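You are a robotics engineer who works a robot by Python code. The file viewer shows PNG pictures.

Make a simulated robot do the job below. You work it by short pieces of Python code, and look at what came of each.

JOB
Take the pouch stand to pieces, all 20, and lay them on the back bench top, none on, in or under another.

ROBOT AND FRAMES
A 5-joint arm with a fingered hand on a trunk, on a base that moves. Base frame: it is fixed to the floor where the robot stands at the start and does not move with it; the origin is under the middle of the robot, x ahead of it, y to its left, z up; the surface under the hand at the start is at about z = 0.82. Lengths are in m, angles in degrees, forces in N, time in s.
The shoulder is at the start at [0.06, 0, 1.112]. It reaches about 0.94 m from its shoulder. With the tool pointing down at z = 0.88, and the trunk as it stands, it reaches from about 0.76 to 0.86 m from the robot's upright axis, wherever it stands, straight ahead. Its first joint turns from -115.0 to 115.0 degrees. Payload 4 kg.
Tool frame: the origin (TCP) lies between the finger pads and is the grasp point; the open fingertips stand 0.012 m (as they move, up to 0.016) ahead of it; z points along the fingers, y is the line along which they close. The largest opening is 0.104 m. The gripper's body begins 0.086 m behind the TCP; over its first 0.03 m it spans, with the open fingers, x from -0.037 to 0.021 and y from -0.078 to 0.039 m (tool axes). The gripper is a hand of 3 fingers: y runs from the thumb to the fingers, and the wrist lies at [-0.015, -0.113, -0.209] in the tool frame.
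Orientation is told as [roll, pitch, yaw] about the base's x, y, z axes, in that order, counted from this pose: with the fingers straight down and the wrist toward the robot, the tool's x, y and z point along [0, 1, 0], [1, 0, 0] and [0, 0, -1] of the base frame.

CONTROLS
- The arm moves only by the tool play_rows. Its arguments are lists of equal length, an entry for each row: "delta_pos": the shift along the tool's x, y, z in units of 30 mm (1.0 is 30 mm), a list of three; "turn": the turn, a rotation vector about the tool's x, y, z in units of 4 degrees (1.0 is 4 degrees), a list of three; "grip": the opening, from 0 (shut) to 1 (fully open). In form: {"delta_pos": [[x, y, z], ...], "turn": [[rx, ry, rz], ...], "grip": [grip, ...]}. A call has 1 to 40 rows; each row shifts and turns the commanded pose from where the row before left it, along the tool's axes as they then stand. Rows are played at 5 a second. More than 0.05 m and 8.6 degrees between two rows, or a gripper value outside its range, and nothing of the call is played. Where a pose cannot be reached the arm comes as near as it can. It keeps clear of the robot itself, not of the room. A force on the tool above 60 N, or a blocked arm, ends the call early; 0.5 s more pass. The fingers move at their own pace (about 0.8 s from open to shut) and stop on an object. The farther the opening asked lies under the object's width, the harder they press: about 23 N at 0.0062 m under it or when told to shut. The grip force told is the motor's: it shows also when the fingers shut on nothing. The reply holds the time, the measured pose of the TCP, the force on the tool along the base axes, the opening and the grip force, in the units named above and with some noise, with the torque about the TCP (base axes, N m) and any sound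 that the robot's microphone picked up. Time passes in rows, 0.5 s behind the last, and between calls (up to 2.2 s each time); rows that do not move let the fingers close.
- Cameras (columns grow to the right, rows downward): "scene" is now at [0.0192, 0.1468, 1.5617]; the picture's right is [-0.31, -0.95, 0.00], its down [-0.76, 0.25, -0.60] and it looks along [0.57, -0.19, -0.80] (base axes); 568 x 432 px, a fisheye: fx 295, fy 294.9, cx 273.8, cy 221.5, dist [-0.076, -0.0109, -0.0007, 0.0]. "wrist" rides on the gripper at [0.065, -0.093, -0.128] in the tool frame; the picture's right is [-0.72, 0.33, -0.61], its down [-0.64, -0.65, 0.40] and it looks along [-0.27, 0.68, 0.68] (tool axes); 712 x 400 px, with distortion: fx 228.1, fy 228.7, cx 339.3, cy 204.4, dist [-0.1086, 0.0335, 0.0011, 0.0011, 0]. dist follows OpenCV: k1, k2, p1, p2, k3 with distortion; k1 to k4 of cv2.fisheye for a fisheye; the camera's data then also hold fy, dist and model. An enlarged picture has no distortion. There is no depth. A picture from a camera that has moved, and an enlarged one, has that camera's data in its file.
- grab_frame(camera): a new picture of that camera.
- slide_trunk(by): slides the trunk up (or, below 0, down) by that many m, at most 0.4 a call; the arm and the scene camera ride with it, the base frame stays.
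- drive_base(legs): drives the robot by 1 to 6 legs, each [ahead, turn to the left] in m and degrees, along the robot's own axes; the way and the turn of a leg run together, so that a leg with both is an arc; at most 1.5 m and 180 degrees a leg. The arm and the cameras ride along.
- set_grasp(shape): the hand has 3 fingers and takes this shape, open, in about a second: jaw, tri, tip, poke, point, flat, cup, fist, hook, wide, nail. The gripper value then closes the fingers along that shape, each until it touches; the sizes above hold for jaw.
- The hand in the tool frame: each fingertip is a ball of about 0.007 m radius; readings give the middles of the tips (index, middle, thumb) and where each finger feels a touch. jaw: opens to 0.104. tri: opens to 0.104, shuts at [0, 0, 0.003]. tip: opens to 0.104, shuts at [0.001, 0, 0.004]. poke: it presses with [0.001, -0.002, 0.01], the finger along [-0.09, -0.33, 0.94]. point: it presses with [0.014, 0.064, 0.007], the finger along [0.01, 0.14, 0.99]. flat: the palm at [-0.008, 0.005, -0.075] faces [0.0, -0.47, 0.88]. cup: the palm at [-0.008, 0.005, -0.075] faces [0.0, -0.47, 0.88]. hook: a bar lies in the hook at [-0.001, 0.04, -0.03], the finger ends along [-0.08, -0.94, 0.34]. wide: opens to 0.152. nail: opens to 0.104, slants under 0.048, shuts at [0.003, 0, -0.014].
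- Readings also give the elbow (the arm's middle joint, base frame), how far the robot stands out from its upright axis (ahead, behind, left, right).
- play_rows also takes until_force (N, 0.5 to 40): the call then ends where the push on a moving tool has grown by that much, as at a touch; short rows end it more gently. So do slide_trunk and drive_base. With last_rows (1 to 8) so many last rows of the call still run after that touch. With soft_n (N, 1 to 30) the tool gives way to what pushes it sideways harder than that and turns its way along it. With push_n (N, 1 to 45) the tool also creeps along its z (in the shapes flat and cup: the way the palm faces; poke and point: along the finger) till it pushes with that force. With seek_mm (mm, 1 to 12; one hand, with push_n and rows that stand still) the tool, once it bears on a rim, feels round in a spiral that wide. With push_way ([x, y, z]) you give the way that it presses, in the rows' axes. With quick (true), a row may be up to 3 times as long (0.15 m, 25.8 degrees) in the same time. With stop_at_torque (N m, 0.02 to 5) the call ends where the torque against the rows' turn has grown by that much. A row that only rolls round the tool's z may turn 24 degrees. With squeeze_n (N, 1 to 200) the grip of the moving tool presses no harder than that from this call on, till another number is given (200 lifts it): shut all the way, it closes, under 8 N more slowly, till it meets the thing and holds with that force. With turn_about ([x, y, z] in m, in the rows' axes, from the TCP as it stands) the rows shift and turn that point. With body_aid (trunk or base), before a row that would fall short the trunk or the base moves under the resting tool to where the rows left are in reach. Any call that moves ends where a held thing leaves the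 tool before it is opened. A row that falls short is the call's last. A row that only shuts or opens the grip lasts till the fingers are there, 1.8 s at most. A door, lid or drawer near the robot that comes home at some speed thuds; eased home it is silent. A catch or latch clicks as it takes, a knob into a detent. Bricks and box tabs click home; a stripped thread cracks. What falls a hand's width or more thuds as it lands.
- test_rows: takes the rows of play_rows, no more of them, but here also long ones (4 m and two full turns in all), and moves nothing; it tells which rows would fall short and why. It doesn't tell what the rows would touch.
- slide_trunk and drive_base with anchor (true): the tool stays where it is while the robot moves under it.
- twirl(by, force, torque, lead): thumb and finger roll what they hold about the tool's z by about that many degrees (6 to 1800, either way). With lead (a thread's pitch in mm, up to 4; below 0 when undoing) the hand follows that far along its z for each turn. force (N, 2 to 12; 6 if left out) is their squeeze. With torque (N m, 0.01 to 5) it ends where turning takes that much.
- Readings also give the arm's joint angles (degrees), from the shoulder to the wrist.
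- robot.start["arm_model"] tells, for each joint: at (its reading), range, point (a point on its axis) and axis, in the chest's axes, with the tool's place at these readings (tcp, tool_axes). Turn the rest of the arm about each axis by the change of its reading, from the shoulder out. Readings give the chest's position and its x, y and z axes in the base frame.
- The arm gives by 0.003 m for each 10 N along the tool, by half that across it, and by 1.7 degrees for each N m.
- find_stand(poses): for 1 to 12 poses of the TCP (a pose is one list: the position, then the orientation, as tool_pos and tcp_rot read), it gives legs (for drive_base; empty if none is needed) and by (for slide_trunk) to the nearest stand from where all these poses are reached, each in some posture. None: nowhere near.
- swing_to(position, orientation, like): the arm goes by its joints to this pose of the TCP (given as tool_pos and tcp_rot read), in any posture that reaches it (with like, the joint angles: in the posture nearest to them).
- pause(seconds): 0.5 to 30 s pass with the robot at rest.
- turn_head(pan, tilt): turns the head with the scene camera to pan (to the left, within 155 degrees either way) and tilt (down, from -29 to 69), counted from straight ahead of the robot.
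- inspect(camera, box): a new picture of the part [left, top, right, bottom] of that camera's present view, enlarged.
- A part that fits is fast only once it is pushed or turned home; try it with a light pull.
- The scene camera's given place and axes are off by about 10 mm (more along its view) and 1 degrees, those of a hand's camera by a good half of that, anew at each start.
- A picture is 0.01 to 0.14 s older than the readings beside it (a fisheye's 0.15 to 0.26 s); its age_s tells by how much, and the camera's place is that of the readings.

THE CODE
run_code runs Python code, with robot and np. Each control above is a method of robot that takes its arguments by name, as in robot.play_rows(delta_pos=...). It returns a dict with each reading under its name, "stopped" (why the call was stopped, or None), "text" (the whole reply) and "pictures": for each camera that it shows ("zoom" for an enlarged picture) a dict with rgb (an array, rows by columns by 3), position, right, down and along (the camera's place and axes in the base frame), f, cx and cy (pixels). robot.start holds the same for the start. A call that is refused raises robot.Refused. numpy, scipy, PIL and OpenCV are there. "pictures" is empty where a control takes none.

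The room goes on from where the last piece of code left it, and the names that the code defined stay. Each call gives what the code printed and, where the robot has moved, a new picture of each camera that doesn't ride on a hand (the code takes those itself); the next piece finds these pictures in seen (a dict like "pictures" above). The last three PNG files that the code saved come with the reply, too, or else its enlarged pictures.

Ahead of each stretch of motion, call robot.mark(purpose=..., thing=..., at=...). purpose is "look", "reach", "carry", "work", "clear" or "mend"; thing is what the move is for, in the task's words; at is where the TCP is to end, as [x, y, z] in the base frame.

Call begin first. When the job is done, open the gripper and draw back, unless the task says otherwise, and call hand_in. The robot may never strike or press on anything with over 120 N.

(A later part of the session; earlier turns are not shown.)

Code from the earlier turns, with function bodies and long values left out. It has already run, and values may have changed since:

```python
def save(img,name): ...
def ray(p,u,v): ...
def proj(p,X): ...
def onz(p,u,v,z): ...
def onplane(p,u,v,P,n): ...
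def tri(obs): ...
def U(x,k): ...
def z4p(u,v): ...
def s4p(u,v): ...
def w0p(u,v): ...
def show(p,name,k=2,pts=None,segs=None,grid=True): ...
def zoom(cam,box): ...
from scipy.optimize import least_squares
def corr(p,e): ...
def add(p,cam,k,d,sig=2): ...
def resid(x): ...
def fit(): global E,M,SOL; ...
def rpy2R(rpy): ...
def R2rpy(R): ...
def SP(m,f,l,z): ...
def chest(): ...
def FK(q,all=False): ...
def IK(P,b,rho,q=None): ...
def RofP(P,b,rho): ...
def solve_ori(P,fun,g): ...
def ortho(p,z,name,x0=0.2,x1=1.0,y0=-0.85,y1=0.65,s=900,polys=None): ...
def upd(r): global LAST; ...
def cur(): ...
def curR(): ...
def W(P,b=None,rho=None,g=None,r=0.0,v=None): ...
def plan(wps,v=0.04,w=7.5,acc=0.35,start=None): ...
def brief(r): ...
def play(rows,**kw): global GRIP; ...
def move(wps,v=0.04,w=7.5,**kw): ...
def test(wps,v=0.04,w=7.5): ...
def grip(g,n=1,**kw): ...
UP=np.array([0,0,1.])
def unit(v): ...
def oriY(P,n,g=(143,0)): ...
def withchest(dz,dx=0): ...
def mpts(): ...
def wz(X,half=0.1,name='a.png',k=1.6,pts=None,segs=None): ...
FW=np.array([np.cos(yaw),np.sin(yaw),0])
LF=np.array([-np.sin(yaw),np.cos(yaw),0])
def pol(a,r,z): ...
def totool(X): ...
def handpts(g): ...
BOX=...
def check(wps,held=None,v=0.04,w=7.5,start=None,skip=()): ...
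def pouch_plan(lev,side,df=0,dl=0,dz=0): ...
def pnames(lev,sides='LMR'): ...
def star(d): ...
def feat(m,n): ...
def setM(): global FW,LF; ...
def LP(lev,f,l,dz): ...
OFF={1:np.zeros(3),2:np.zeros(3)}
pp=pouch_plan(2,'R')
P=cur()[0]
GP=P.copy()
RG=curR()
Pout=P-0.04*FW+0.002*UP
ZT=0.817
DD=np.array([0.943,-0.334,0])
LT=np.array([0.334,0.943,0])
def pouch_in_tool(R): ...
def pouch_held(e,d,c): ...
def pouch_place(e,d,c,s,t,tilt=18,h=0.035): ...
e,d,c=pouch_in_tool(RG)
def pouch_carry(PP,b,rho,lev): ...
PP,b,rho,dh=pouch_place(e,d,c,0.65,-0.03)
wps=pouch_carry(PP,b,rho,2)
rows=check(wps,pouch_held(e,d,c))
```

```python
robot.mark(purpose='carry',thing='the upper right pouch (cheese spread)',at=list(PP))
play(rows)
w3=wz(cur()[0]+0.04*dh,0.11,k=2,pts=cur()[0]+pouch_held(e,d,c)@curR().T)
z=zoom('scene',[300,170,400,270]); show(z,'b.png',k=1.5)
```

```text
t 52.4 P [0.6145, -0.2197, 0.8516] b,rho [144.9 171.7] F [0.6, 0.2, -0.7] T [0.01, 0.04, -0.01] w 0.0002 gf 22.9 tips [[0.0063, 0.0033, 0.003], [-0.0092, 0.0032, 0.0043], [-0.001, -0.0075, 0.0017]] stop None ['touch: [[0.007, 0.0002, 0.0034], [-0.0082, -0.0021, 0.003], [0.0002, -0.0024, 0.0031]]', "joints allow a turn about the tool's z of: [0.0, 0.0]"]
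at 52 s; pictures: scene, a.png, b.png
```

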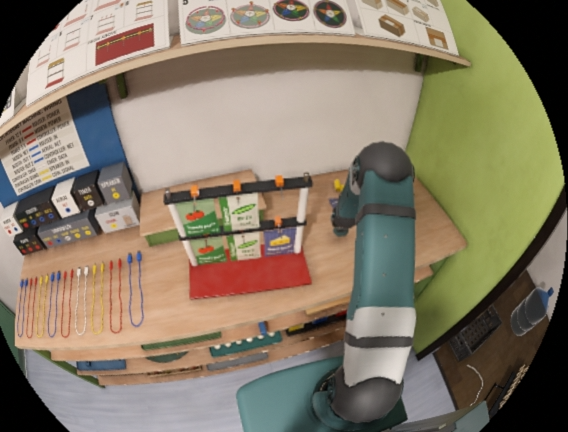

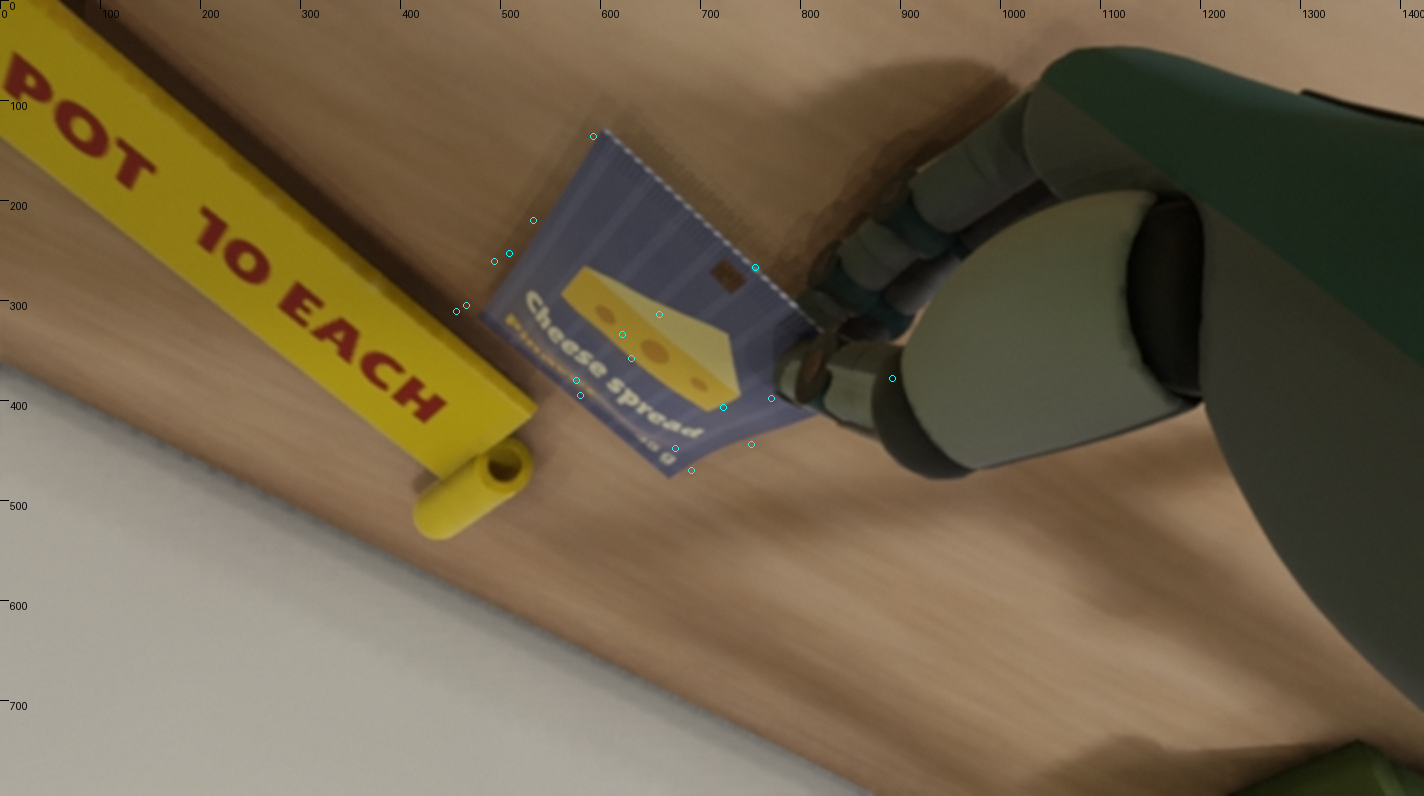

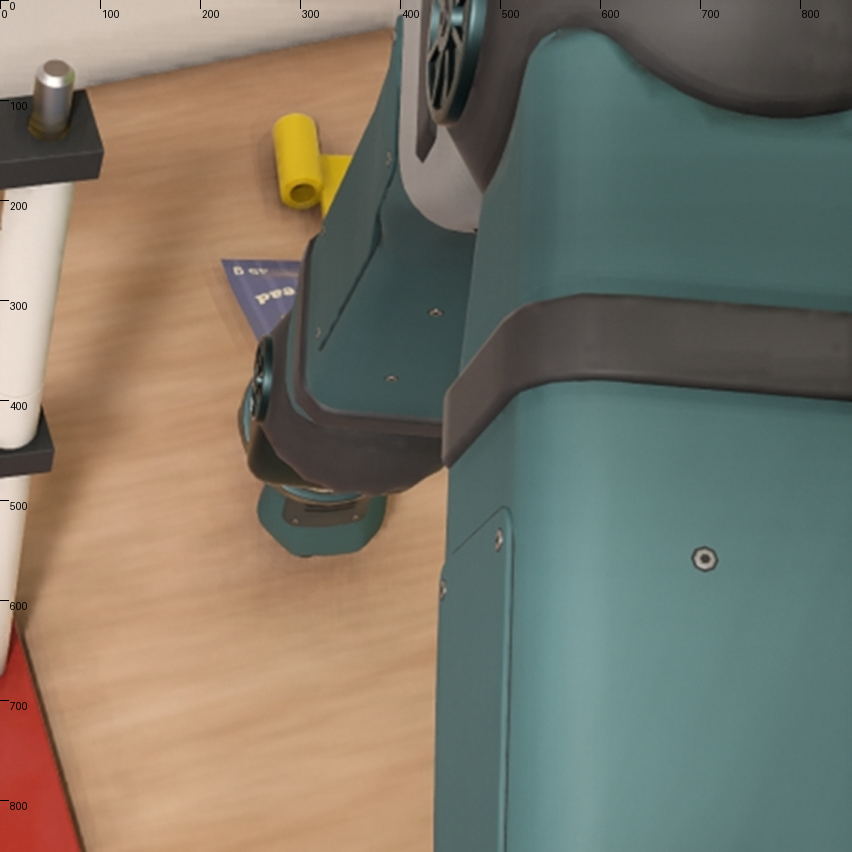

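```python
P=cur()[0]
robot.mark(purpose='clear',thing='the upper right pouch',at=list(P-0.045*dh+0.03*UP))
move([W(P,g=0.2),W(P-0.025*dh+0.004*UP,r=0.012),W(P-0.045*dh+0.03*UP)],v=0.025)
w3=wz(P+0.04*dh-0.03*UP,0.11,k=2)
```

```text
t 55.1 P [0.5718, -0.2079, 0.8829] b,rho [144.9 171.3] F [1.0, -0.2, -0.6] T [-0.01, 0.01, 0.0] w 0.0229 gf 0.0 tips [[0.0062, 0.0167, 0.0043], [-0.0119, 0.0179, 0.0041], [-0.0009, -0.0182, 0.0031]] stop None ["joints allow a turn about the tool's z of: [0.0, 0.0]"]
at 55 s; pictures: scene, a.png
```

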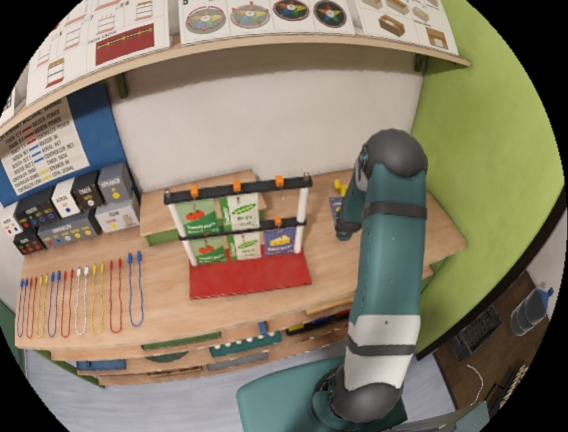

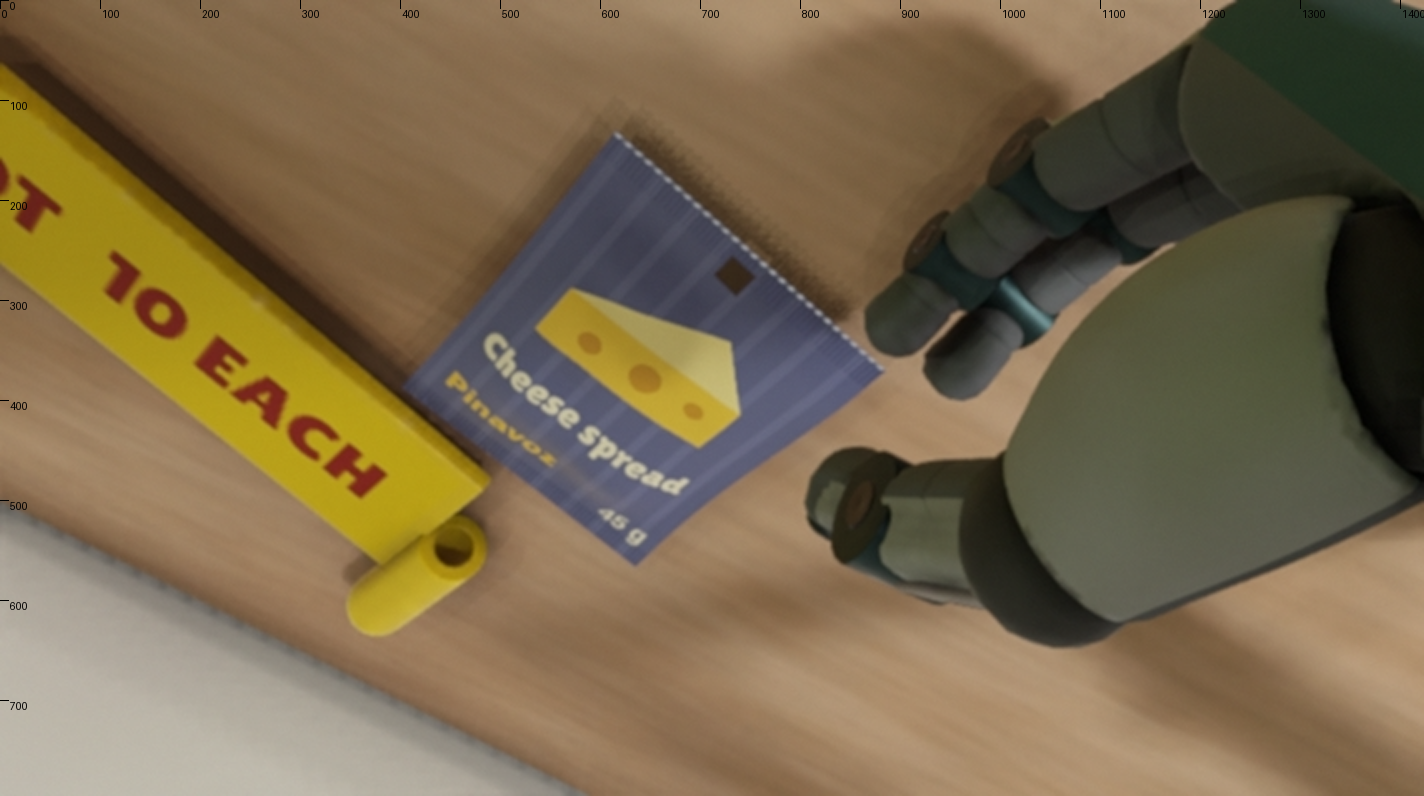

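```python
wP1=corr(w3,E[1])
for z in (0.82,0.83,0.84): print(z,[ (lambda X:(round(X@DD,3),round(X@LT,3)))(onz(wP1,U(u,2),U(v,2),z)) for u,v in ((616,131),(885,370),(636,567),(402,388),(491,484),(0,64))])
def goto_pouch(lev,side,thing):
    global pp
    pp=pouch_plan(lev,side); A=pp['A']; P,b,rho=cur()
    az=np.degrees(np.arctan2(P[1],P[0]))
    robot.mark(purpose='reach',thing=thing,at=list(pp['C'][0]))
    zt=A[0][2]
    wps=[W(pol(min(az,-27),0.50,max(1.0,zt-0.13)),145,110,0.2,r=0.1),W([0.41,-0.10,zt+0.04],143,15,r=0.08),W(A[0]+[-0.004,-0.02,0.022],A[1],A[2],r=0.02),W(*A)]
    return wps
wps=goto_pouch(2,'M','the upper middle pouch (green peas)'); rows=check(wps)
```

```text
0.82 [(np.float64(0.659), np.float64(-0.074)), (np.float64(0.646), np.float64(0.017)), (np.float64(0.769), np.float64(0.036)), (np.float64(0.782), np.float64(-0.056)), (np.float64(0.787), np.float64(-0.015)), (np.float64(0.797), np.float64(-0.193))]
0.83 [(np.float64(0.651), np.float64(-0.074)), (np.float64(0.639), np.float64(0.012)), (np.float64(0.755), np.float64(0.03)), (np.float64(0.768), np.float64(-0.057)), (np.float64(0.773), np.float64(-0.018)), (np.float64(0.782), np.float64(-0.186))]
0.84 [(np.float64(0.644), np.float64(-0.074)), (np.float64(0.633), np.float64(0.007)), (np.float64(0.742), np.float64(0.024)), (np.float64(0.755), np.float64(-0.058)), (np.float64(0.759), np.float64(-0.021)), (np.float64(0.768), np.float64(-0.18))]
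28 rows [ -8. -13. 111. -12.  14.] [ 28.  46. 132.  35. 171.] {'hand-table': (0.038, 0), 'hand-frame': (0.008, 28), 'hand-rods': (0.021, 28), 'arm-frame': (0.037, 0)}
at 55 s; pictures: none, as the robot has not moved
```

```python
play(rows)
def sz(X,half,name='b.png',k=2,pts=None):
    s=robot.grab_frame(camera='scene')['pictures']['scene']; c=proj(s,X)[0]; h=half/np.linalg.norm(np.array(X)-s['position'])*295
    z=corr(zoom('scene',[c[0]-h,c[1]-h,c[0]+h,c[1]+h]),E[0]); show(z,name,k=k,pts=pts); return z
def fpts(lev): return np.array([feat(M,n+'*')+OFF[lev] for n in pnames(lev)])
w2=wz(LP(2,-0.03,0,0),0.06,k=2,pts=fpts(2))
z7=sz([0.7,-0.33,0.82],0.2)
```

```text
t 61.1 P [0.4641, 0.0881, 1.1861] b,rho [142.1  14. ] F [1.1, 0.0, -0.7] T [0.0, 0.03, -0.01] w 0.0215 gf 0.0 tips [[0.0062, 0.0167, 0.0043], [-0.0111, 0.017, 0.004], [-0.0009, -0.0182, 0.0031]] stop None ["joints allow a turn about the tool's z of: [0.0, 0.0]"]
at 61 s; pictures: scene, a.png, b.png
```

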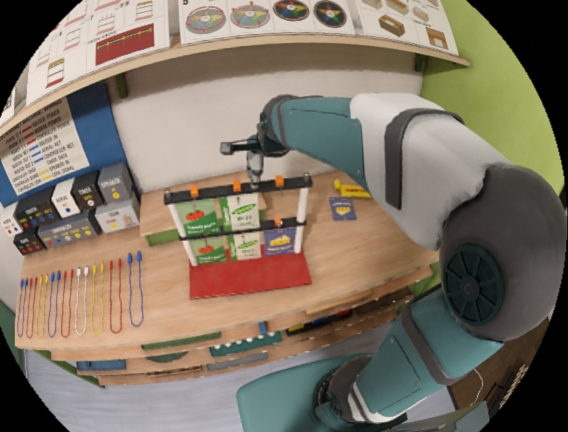

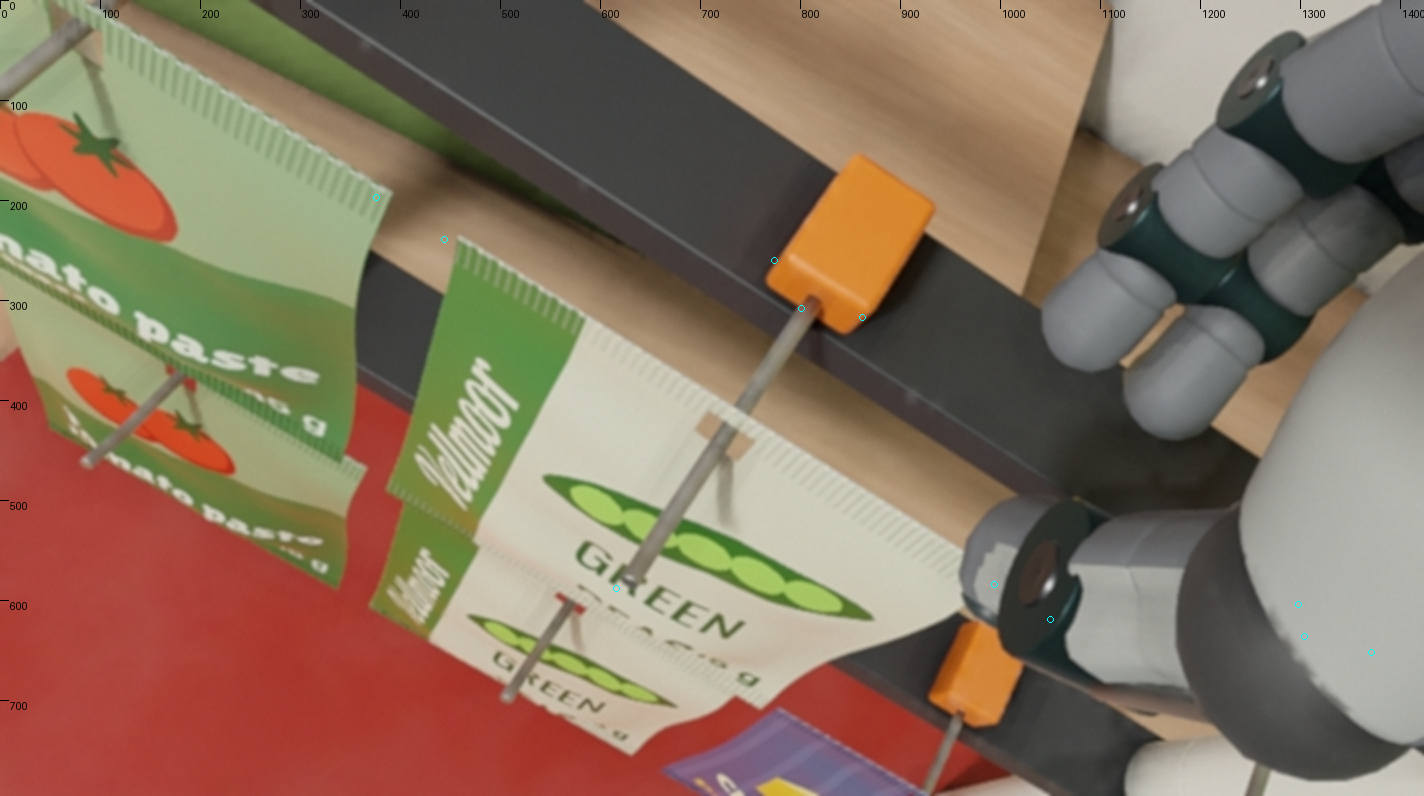

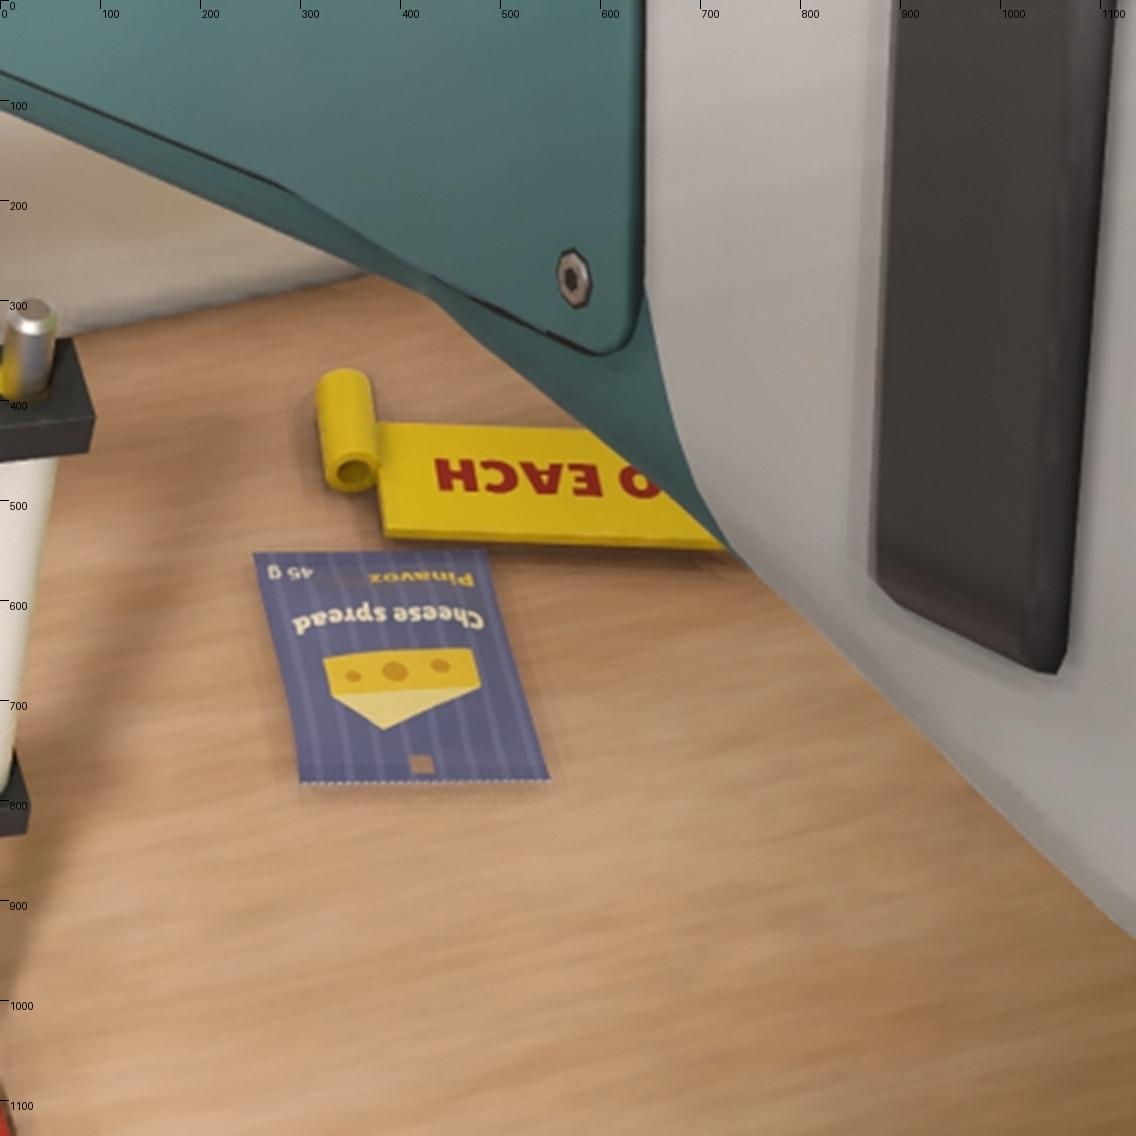

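```python
for n,(a,b_) in dict(PTL=((616,131),(551,779)),PTR=((885,370),(300,784)),PBR=((636,567),(253,553)),PBL=((402,388),(486,549)),H=((491,484),(384,533))).items():
    X,er=tri([(wP1,U(a[0],2),U(a[1],2)),(z7,U(b_[0],2),U(b_[1],2))]); print(n,X,round(X@DD,3),round(X@LT,3),np.round(er,4))
def take_pouch(thing):
    global GP,RG
    rows=plan([W(*pp['B'],r=0.005),W(*pp['C'])],v=0.014)[0]
    for k,val in (('delta_pos',[0,0,0]),('turn',[0,0,0]),('grip',rows['grip'][-1])): rows[k].append(val)
    for k,val in (('delta_pos',[0,0,0]),('turn',[0,0,0]),('grip',0.0)): rows[k].append(val)
    r=play(rows)
    t=[l for l in r['text'].split('\n') if l.startswith('touch')]
    if r['stopped'] or not t or '-,' in t[0] or ' -]' in t[0]: print('CHECK GRIP'); return False
    P=cur()[0]; GP=P.copy(); RG=curR(); Pout=P-0.04*FW+0.002*UP
    robot.mark(purpose='work',thing=thing+': slide it off its hook',at=list(Pout))
    move([W(P-0.004*FW+0.002*UP,r=0.003),W(Pout,*oriY(Pout,FW))],v=0.014); return True
take_pouch('the upper middle pouch')
w3=wz(cur()[0]-0.02*UP+0.03*LF,0.085,k=2)
e,d,c=pouch_in_tool(RG); PP,b,rho,dh=pouch_place(e,d,c,0.632,-0.155)
wps=pouch_carry(PP,b,rho,2); rows=check(wps,pouch_held(e,d,c))
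```

```text
PTL [ 0.5779 -0.282   0.8493] 0.639 -0.073 [0.0018 0.0018]
PTR [ 0.6062 -0.2023  0.8338] 0.639 0.012 [0.0022 0.0022]
PBR [ 0.7242 -0.2249  0.8316] 0.758 0.03 [0.0029 0.0029]
PBL [ 0.7094 -0.3129  0.8299] 0.773 -0.058 [0.0032 0.0032]
H [ 0.7222 -0.2761  0.8335] 0.773 -0.019 [0.0033 0.0033]
t 64.2 P [0.4506, 0.1022, 1.1429] b,rho [142.   15.5] F [0.1, -0.4, 0.0] T [-0.03, 0.0, 0.01] w 0.0001 gf 22.6 tips [[0.0059, 0.0038, 0.0037], [-0.0084, 0.0029, 0.0032], [0.0011, -0.0084, 0.0018]] stop None ['mean force: [-0.03, -0.04, 0.07]', 'touch: [[0.0055, -0.0008, 0.0038], [-0.0092, -0.0021, 0.0031], [0.0, -0.0034, 0.004]]', "joints allow a turn about the tool's z of: [0.0, 0.0]"]
t 65.6 P [0.4108, 0.1039, 1.1442] b,rho [141.6  17.4] F [-0.4, 0.4, -0.1] T [-0.01, -0.03, 0.03] w 0.0001 gf 22.7 tips [[0.0056, 0.0041, 0.0035], [-0.0084, 0.0029, 0.0032], [0.0011, -0.0084, 0.0018]] stop None ['touch: [[0.0067, 0.0004, 0.0025], [-0.0089, -0.0015, 0.0038], [0.0009, -0.0031, 0.0022]]', "joints allow a turn about the tool's z of: [0.0, 0.0]"]
place [ 0.5589 -0.3343  0.852 ] 144.1585591542076 171.5 dir -14.87624775903325
33 rows [-11. -14. 100. -10.  -1.] [ 35.  54. 134.  24. 172.] {'hand-table': (0.013, 33), 'hand-frame': (0.034, 0), 'hand-rods': (0.001, 0), 'held-table': (-0.004, 33), 'held-frame': (0.048, 0), 'held-rods': (0.007, 0)}
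at 66 s; pictures: scene, a.png
```

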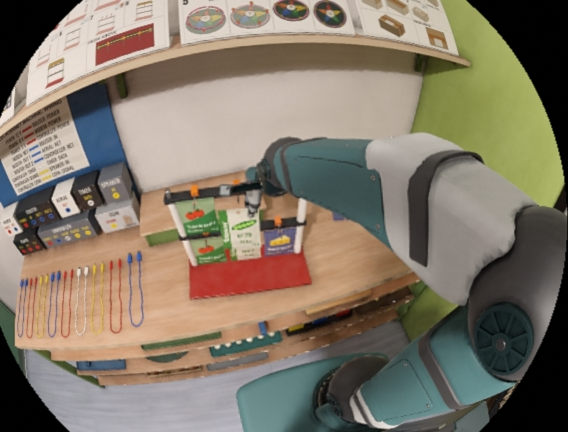

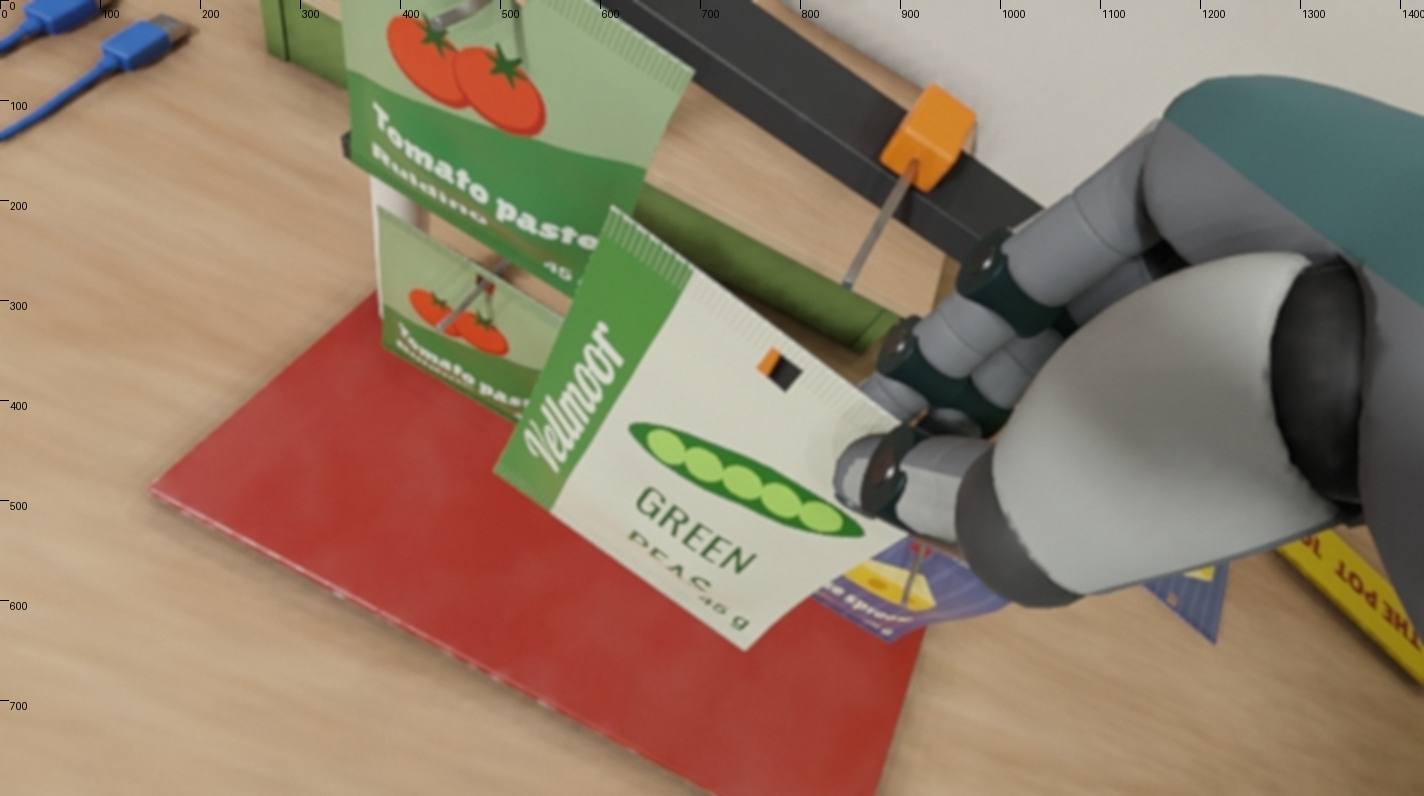

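```python
def lay_pouch(thing,rows):
    robot.mark(purpose='carry',thing=thing,at=list(PP))
    r=play(rows)
    if r['stopped']: return False
    P=cur()[0]
    robot.mark(purpose='clear',thing=thing,at=list(P-0.045*dh+0.03*UP))
    move([W(P,g=0.2),W(P-0.025*dh+0.004*UP,r=0.012),W(P-0.045*dh+0.03*UP)],v=0.025)
    return corr(wz(P+0.04*dh-0.03*UP,0.13,k=2),E[1])
wP2=lay_pouch('the upper middle pouch (green peas)',rows)
```

```text
t 72.6 P [0.5573, -0.3356, 0.8535] b,rho [144.3 171.4] F [0.5, -0.9, -0.5] T [0.05, 0.02, 0.02] w 0.0001 gf 22.9 tips [[0.0053, 0.0047, 0.003], [-0.0091, 0.0018, 0.0033], [0.0018, -0.0079, 0.0021]] stop None ['touch: [[0.0073, -0.0001, 0.0027], [-0.0089, -0.0016, 0.0029], [0.0012, -0.0033, 0.002]]', "joints allow a turn about the tool's z of: [0.0, 0.0]"]
t 75.3 P [0.5148, -0.3229, 0.8815] b,rho [144.4 171.1] F [-0.5, 0.1, 0.2] T [0.0, -0.04, 0.02] w 0.0237 gf 0.0 tips [[0.0064, 0.0176, 0.0037], [-0.0111, 0.0179, 0.0042], [0.0008, -0.0185, 0.0024]] stop None ["joints allow a turn about the tool's z of: [0.0, 0.0]"]
at 75 s; pictures: scene, a.png
```

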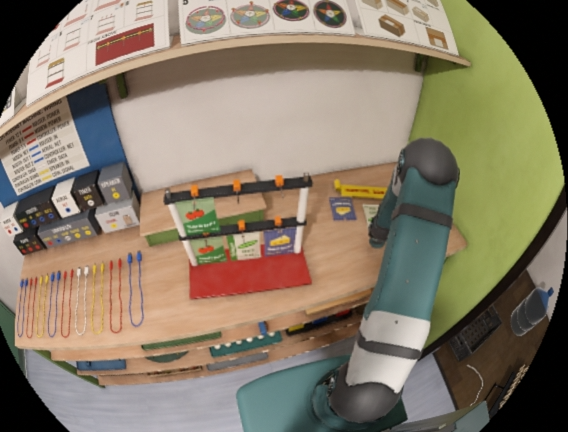

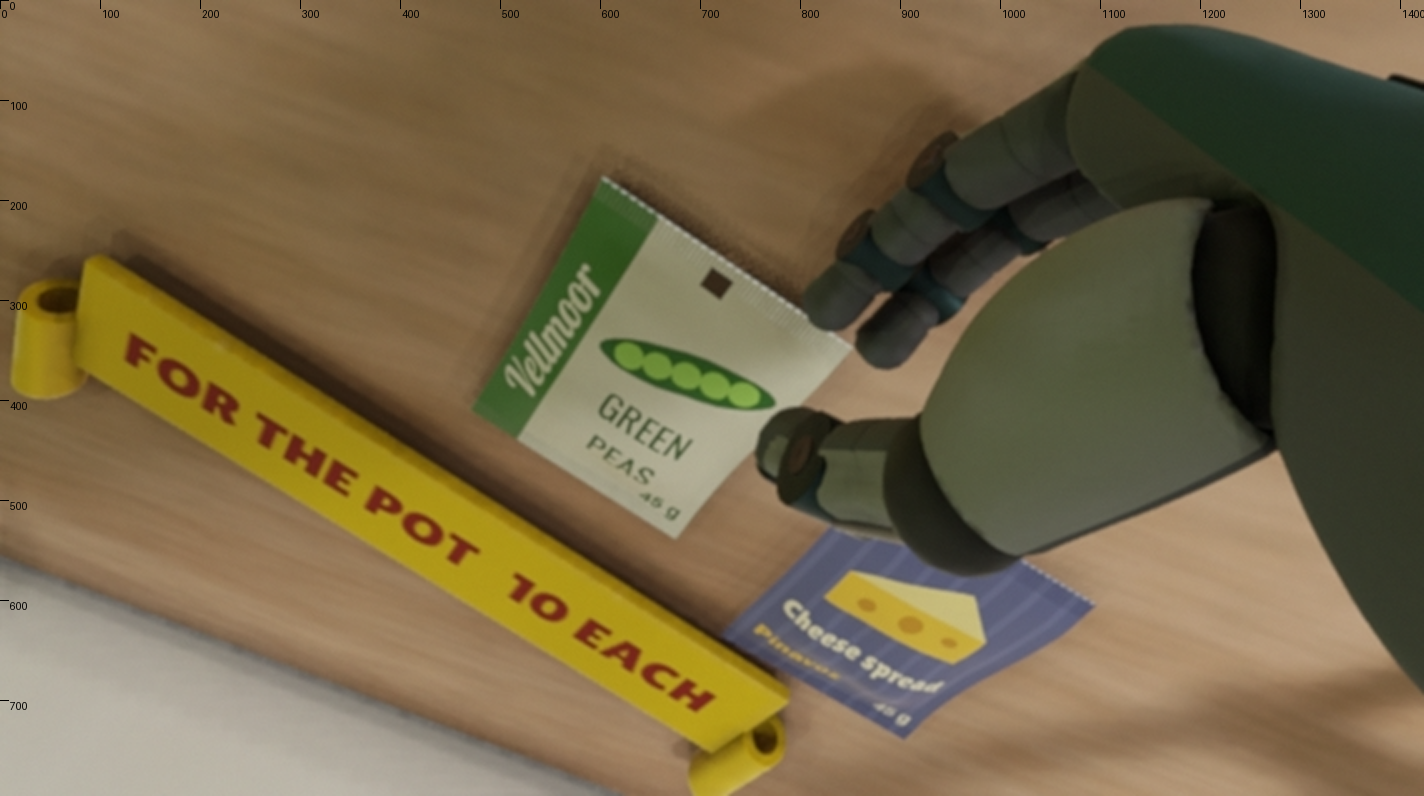

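```python
wps=goto_pouch(2,'L','the upper left pouch (tomato paste)'); rows=check(wps)
play(rows)
w2=wz(LP(2,-0.03,0.1,0),0.06,k=2,pts=fpts(2))
```

```text
32 rows [-18. -14. 111. -13.  18.] [ 34.  46. 132.  35. 171.] {'hand-table': (0.036, 0), 'hand-frame': (0.006, 32), 'hand-rods': (0.019, 32)}
t 82.2 P [0.4662, 0.1845, 1.1866] b,rho [139.6  27. ] F [0.2, -0.3, -0.4] T [0.0, -0.03, 0.0] w 0.0224 gf 0.1 tips [[0.0064, 0.0176, 0.0037], [-0.0111, 0.0179, 0.0042], [0.0008, -0.0185, 0.0024]] stop None ["joints allow a turn about the tool's z of: [0.0, 0.0]"]
at 82 s; pictures: scene, a.png
```

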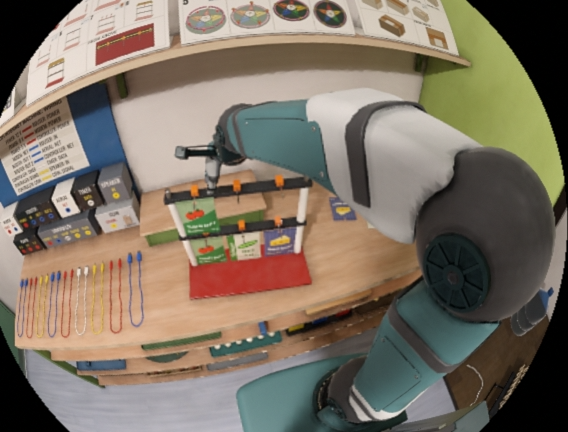

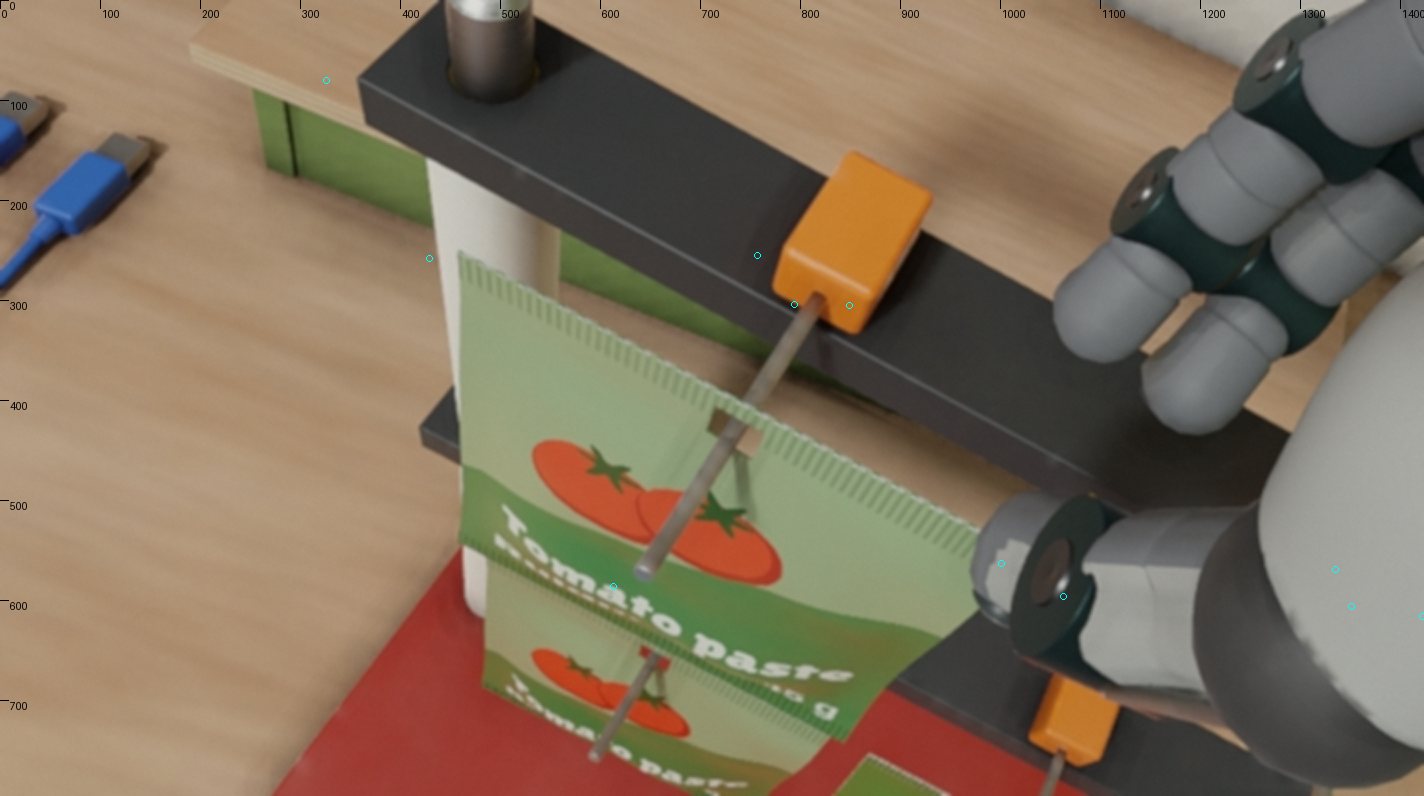

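```python
z8=sz(LP(2,-0.03,0.09,-0.02),0.1,pts=fpts(2))
```

```text
at 82 s; pictures: b.png
```

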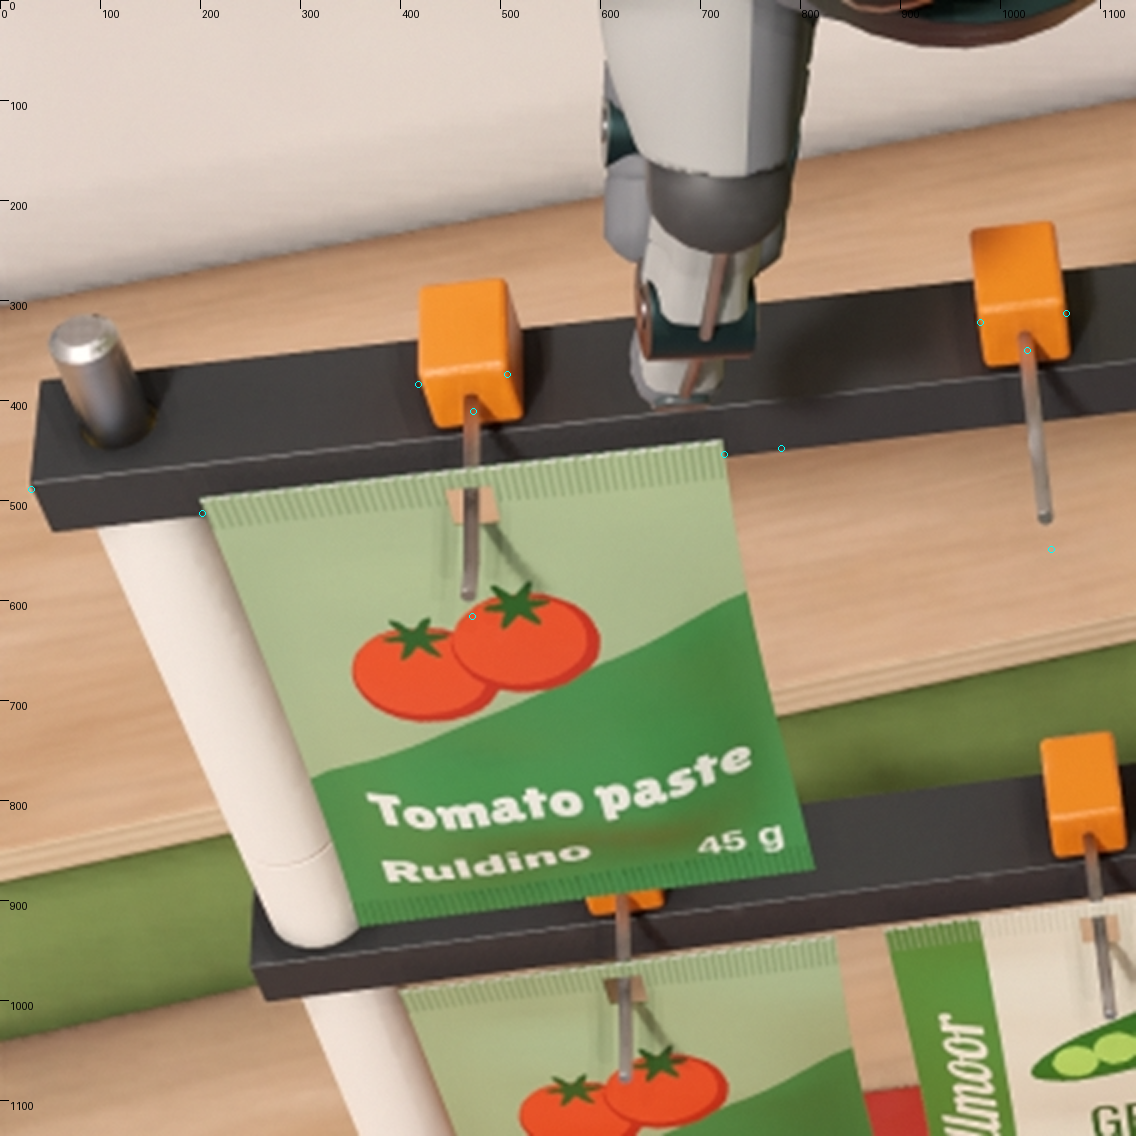

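```python
def fitoff(obs):
    f=lambda x: np.concatenate([(proj(p,feat(M,n+'*')+x)[0]-[U(u,2),U(v,2)])/p['f']*np.linalg.norm(feat(M,n)-p['position']) for p,n,u,v in obs])
    s=least_squares(f,np.zeros(3)); print('off',s.x,'res mm',(f(s.x)*1000).round(1)); return s.x
w2c=corr(w2,E[1])
OFF[2]=fitoff([(w2c,'po.2.L.TL',459,251),(w2c,'tip.2.L',643,573),(w2c,'ra.2.L.t',357,78),(w2c,'root.2.L',819,298),(z8,'po.2.L.TL',199,498),(z8,'po.2.L.TR',723,439),(z8,'tip.2.L',469,596),(z8,'ra.2.L.t',30,484)])
pp=pouch_plan(2,'L')
take_pouch('the upper left pouch')
w3=wz(cur()[0]-0.02*UP+0.03*LF,0.085,k=2)
e,d,c=pouch_in_tool(RG); PP,b,rho,dh=pouch_place(e,d,c,0.635,-0.395)
wps=pouch_carry(PP,b,rho,2); rows=check(wps,pouch_held(e,d,c))
```

```text
off [ 0.0035 -0.0011 -0.0003] res mm [-1.  -1.1 -1.2 -0.8 -1.4 -1.3 -1.3 -1.1  2.1  0.3  1.1  0.5  1.8  1.1
  1.8 -1.4]
t 85.2 P [0.4612, 0.197, 1.1423] b,rho [139.5  28.6] F [0.3, 0.1, 0.3] T [-0.03, 0.05, -0.02] w 0.0005 gf 23.3 tips [[0.0073, 0.0027, 0.0024], [-0.0107, 0.0039, 0.0029], [0.0001, -0.0074, 0.0019]] stop None ['mean force: [0.06, -0.26, 2.95]', 'touch: [[0.007, -0.0009, 0.0034], [-0.011, -0.001, 0.0032], [0.0004, -0.0026, 0.0029]]', "joints allow a turn about the tool's z of: [0.0, 0.0]"]
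t 86.8 P [0.4195, 0.1979, 1.1443] b,rho [138.3  30.9] F [0.3, 0.8, -0.2] T [-0.04, -0.01, 0.03] w 0.0 gf 22.9 tips [[0.0073, 0.0035, 0.0036], [-0.0111, 0.0036, 0.0041], [0.0001, -0.0074, 0.0019]] stop None ['touch: [[0.0081, -0.0006, 0.0031], [-0.0113, -0.0009, 0.0033], [0.0003, -0.0036, 0.0028]]', "joints allow a turn about the tool's z of: [0.0, 0.0]"]
place [ 0.4852 -0.5643  0.852 ] 143.70504162779721 170.70346468353307 dir -23.83791741132015
38 rows [-21. -15.  77.   3.  -1.] [ 52.  64. 134.  24. 171.] {'hand-table': (0.013, 38), 'hand-frame': (0.025, 0), 'hand-rods': (-0.008, 0), 'held-table': (-0.003, 38), 'held-rwall': (0.048, 37), 'held-frame': (0.039, 0), 'held-rods': (-0.002, 0)}
at 87 s; pictures: scene, a.png
```

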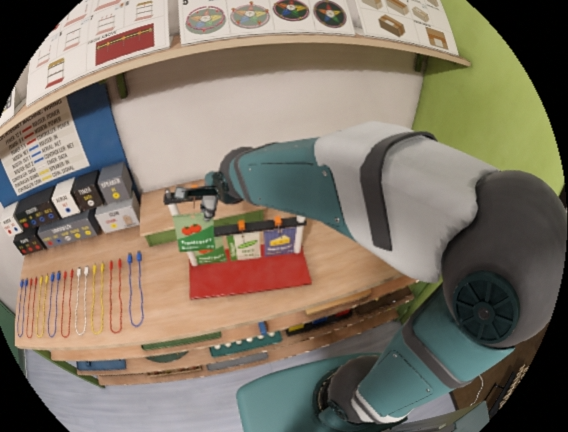

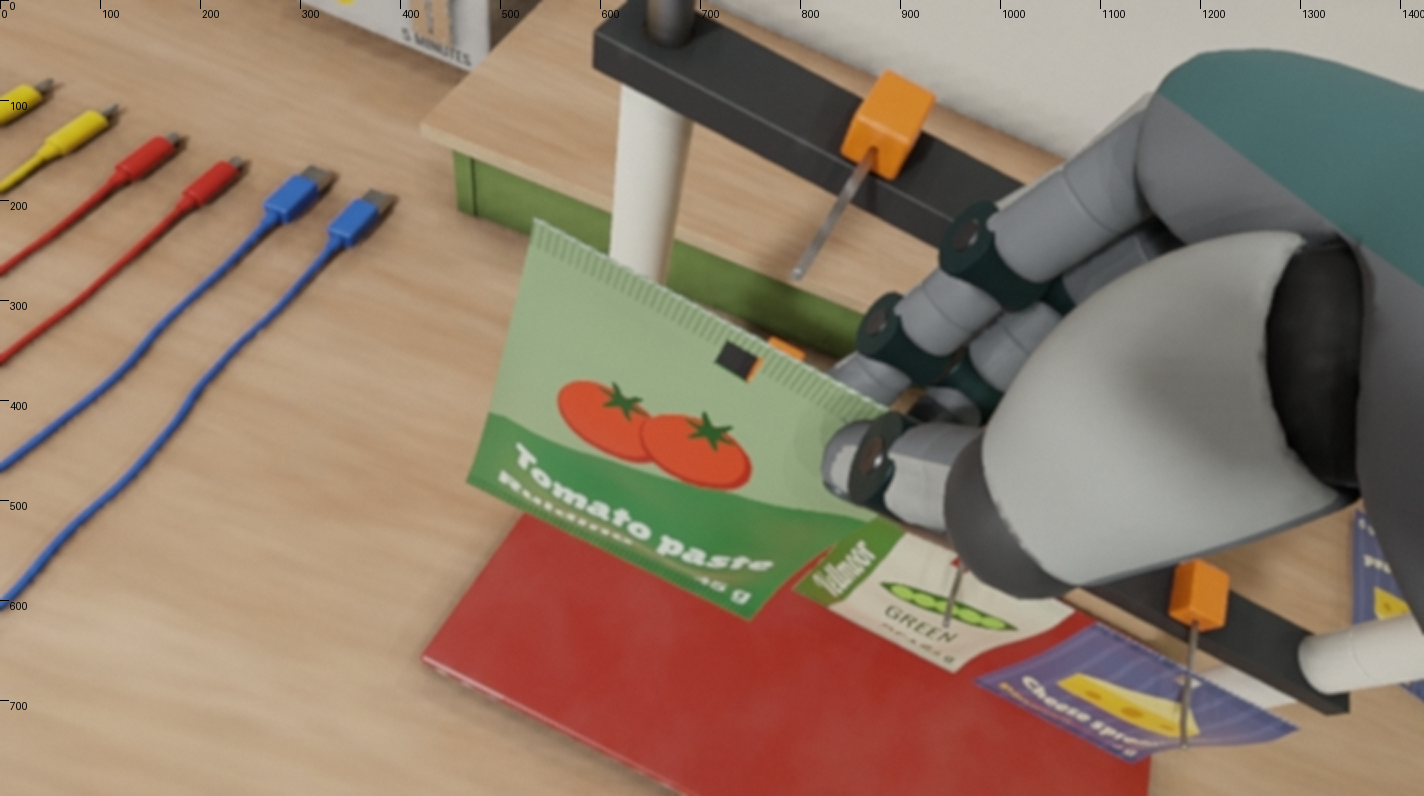

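```python
wP3=lay_pouch('the upper left pouch (tomato paste)',rows)
```

```text
t 94.8 P [0.4863, -0.5633, 0.853] b,rho [144.1 170.6] F [-0.6, -0.6, 0.4] T [0.04, 0.04, 0.0] w 0.0 gf 23.0 tips [[0.0065, 0.0033, 0.0031], [-0.0133, 0.0014, 0.002], [0.0011, -0.0075, 0.0013]] stop None ['touch: [[0.007, -0.0014, 0.0024], [-0.0128, -0.0029, 0.002], [-0.0001, -0.0039, 0.0016]]', "joints allow a turn about the tool's z of: [0.0, 0.0]"]
t 97.5 P [0.4446, -0.5453, 0.8826] b,rho [143.8 170.8] F [-0.3, 0.1, 0.7] T [0.01, 0.02, 0.04] w 0.0197 gf 0.0 tips [[0.006, 0.0174, 0.0035], [-0.0113, 0.0178, 0.0043], [-0.0008, -0.0179, 0.0026]] stop None ["joints allow a turn about the tool's z of: [0.0, 0.0]"]
at 97 s; pictures: scene, a.png
```

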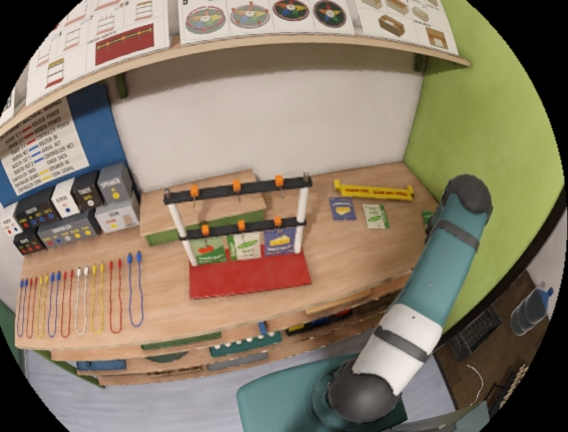

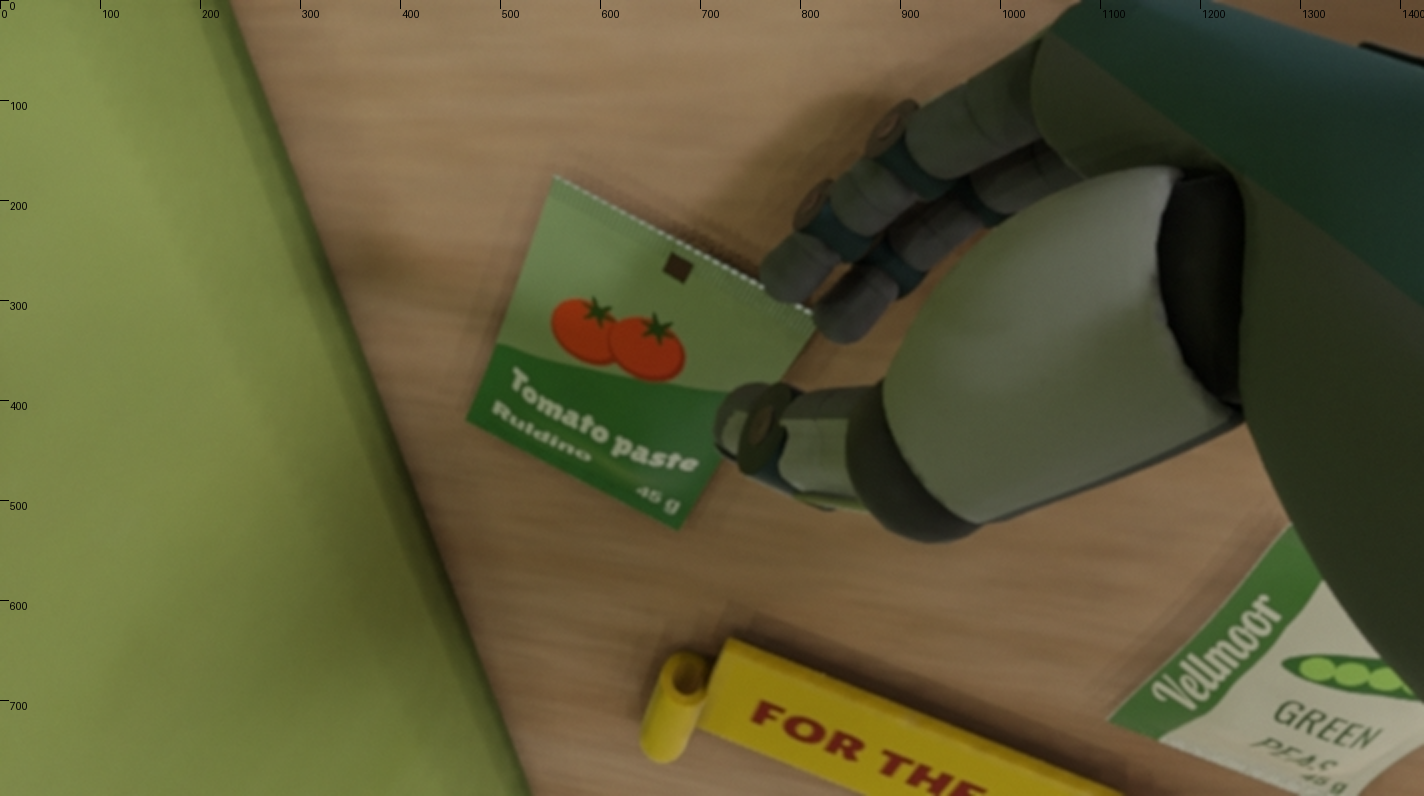

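```python
def hpts(lev): return np.array([feat(M,n+'*')+OFF[lev] for n in [f'{k}.{lev}.{a}.{c}' for k in ('hk','hb') for a in 'LMR' for c in (('TL','TR') if k=='hb' else ('BL','BR'))]+[f'tip.{lev}.{a}' for a in 'LMR']+[f'ra.{lev}.{a}.t' for a in 'LR']])
z9=sz(LP(2,0,0,-0.03),0.21,name='a.png',pts=hpts(2))
z10=sz([0.6,-0.35,0.82],0.36,name='b.png',k=1.5); ortho(z10,0.822,'o.png',x0=0.28,x1=0.95,y0=-0.78,y1=0.05,s=1300)
```

```text
at 97 s; pictures: a.png, b.png, o.png
```

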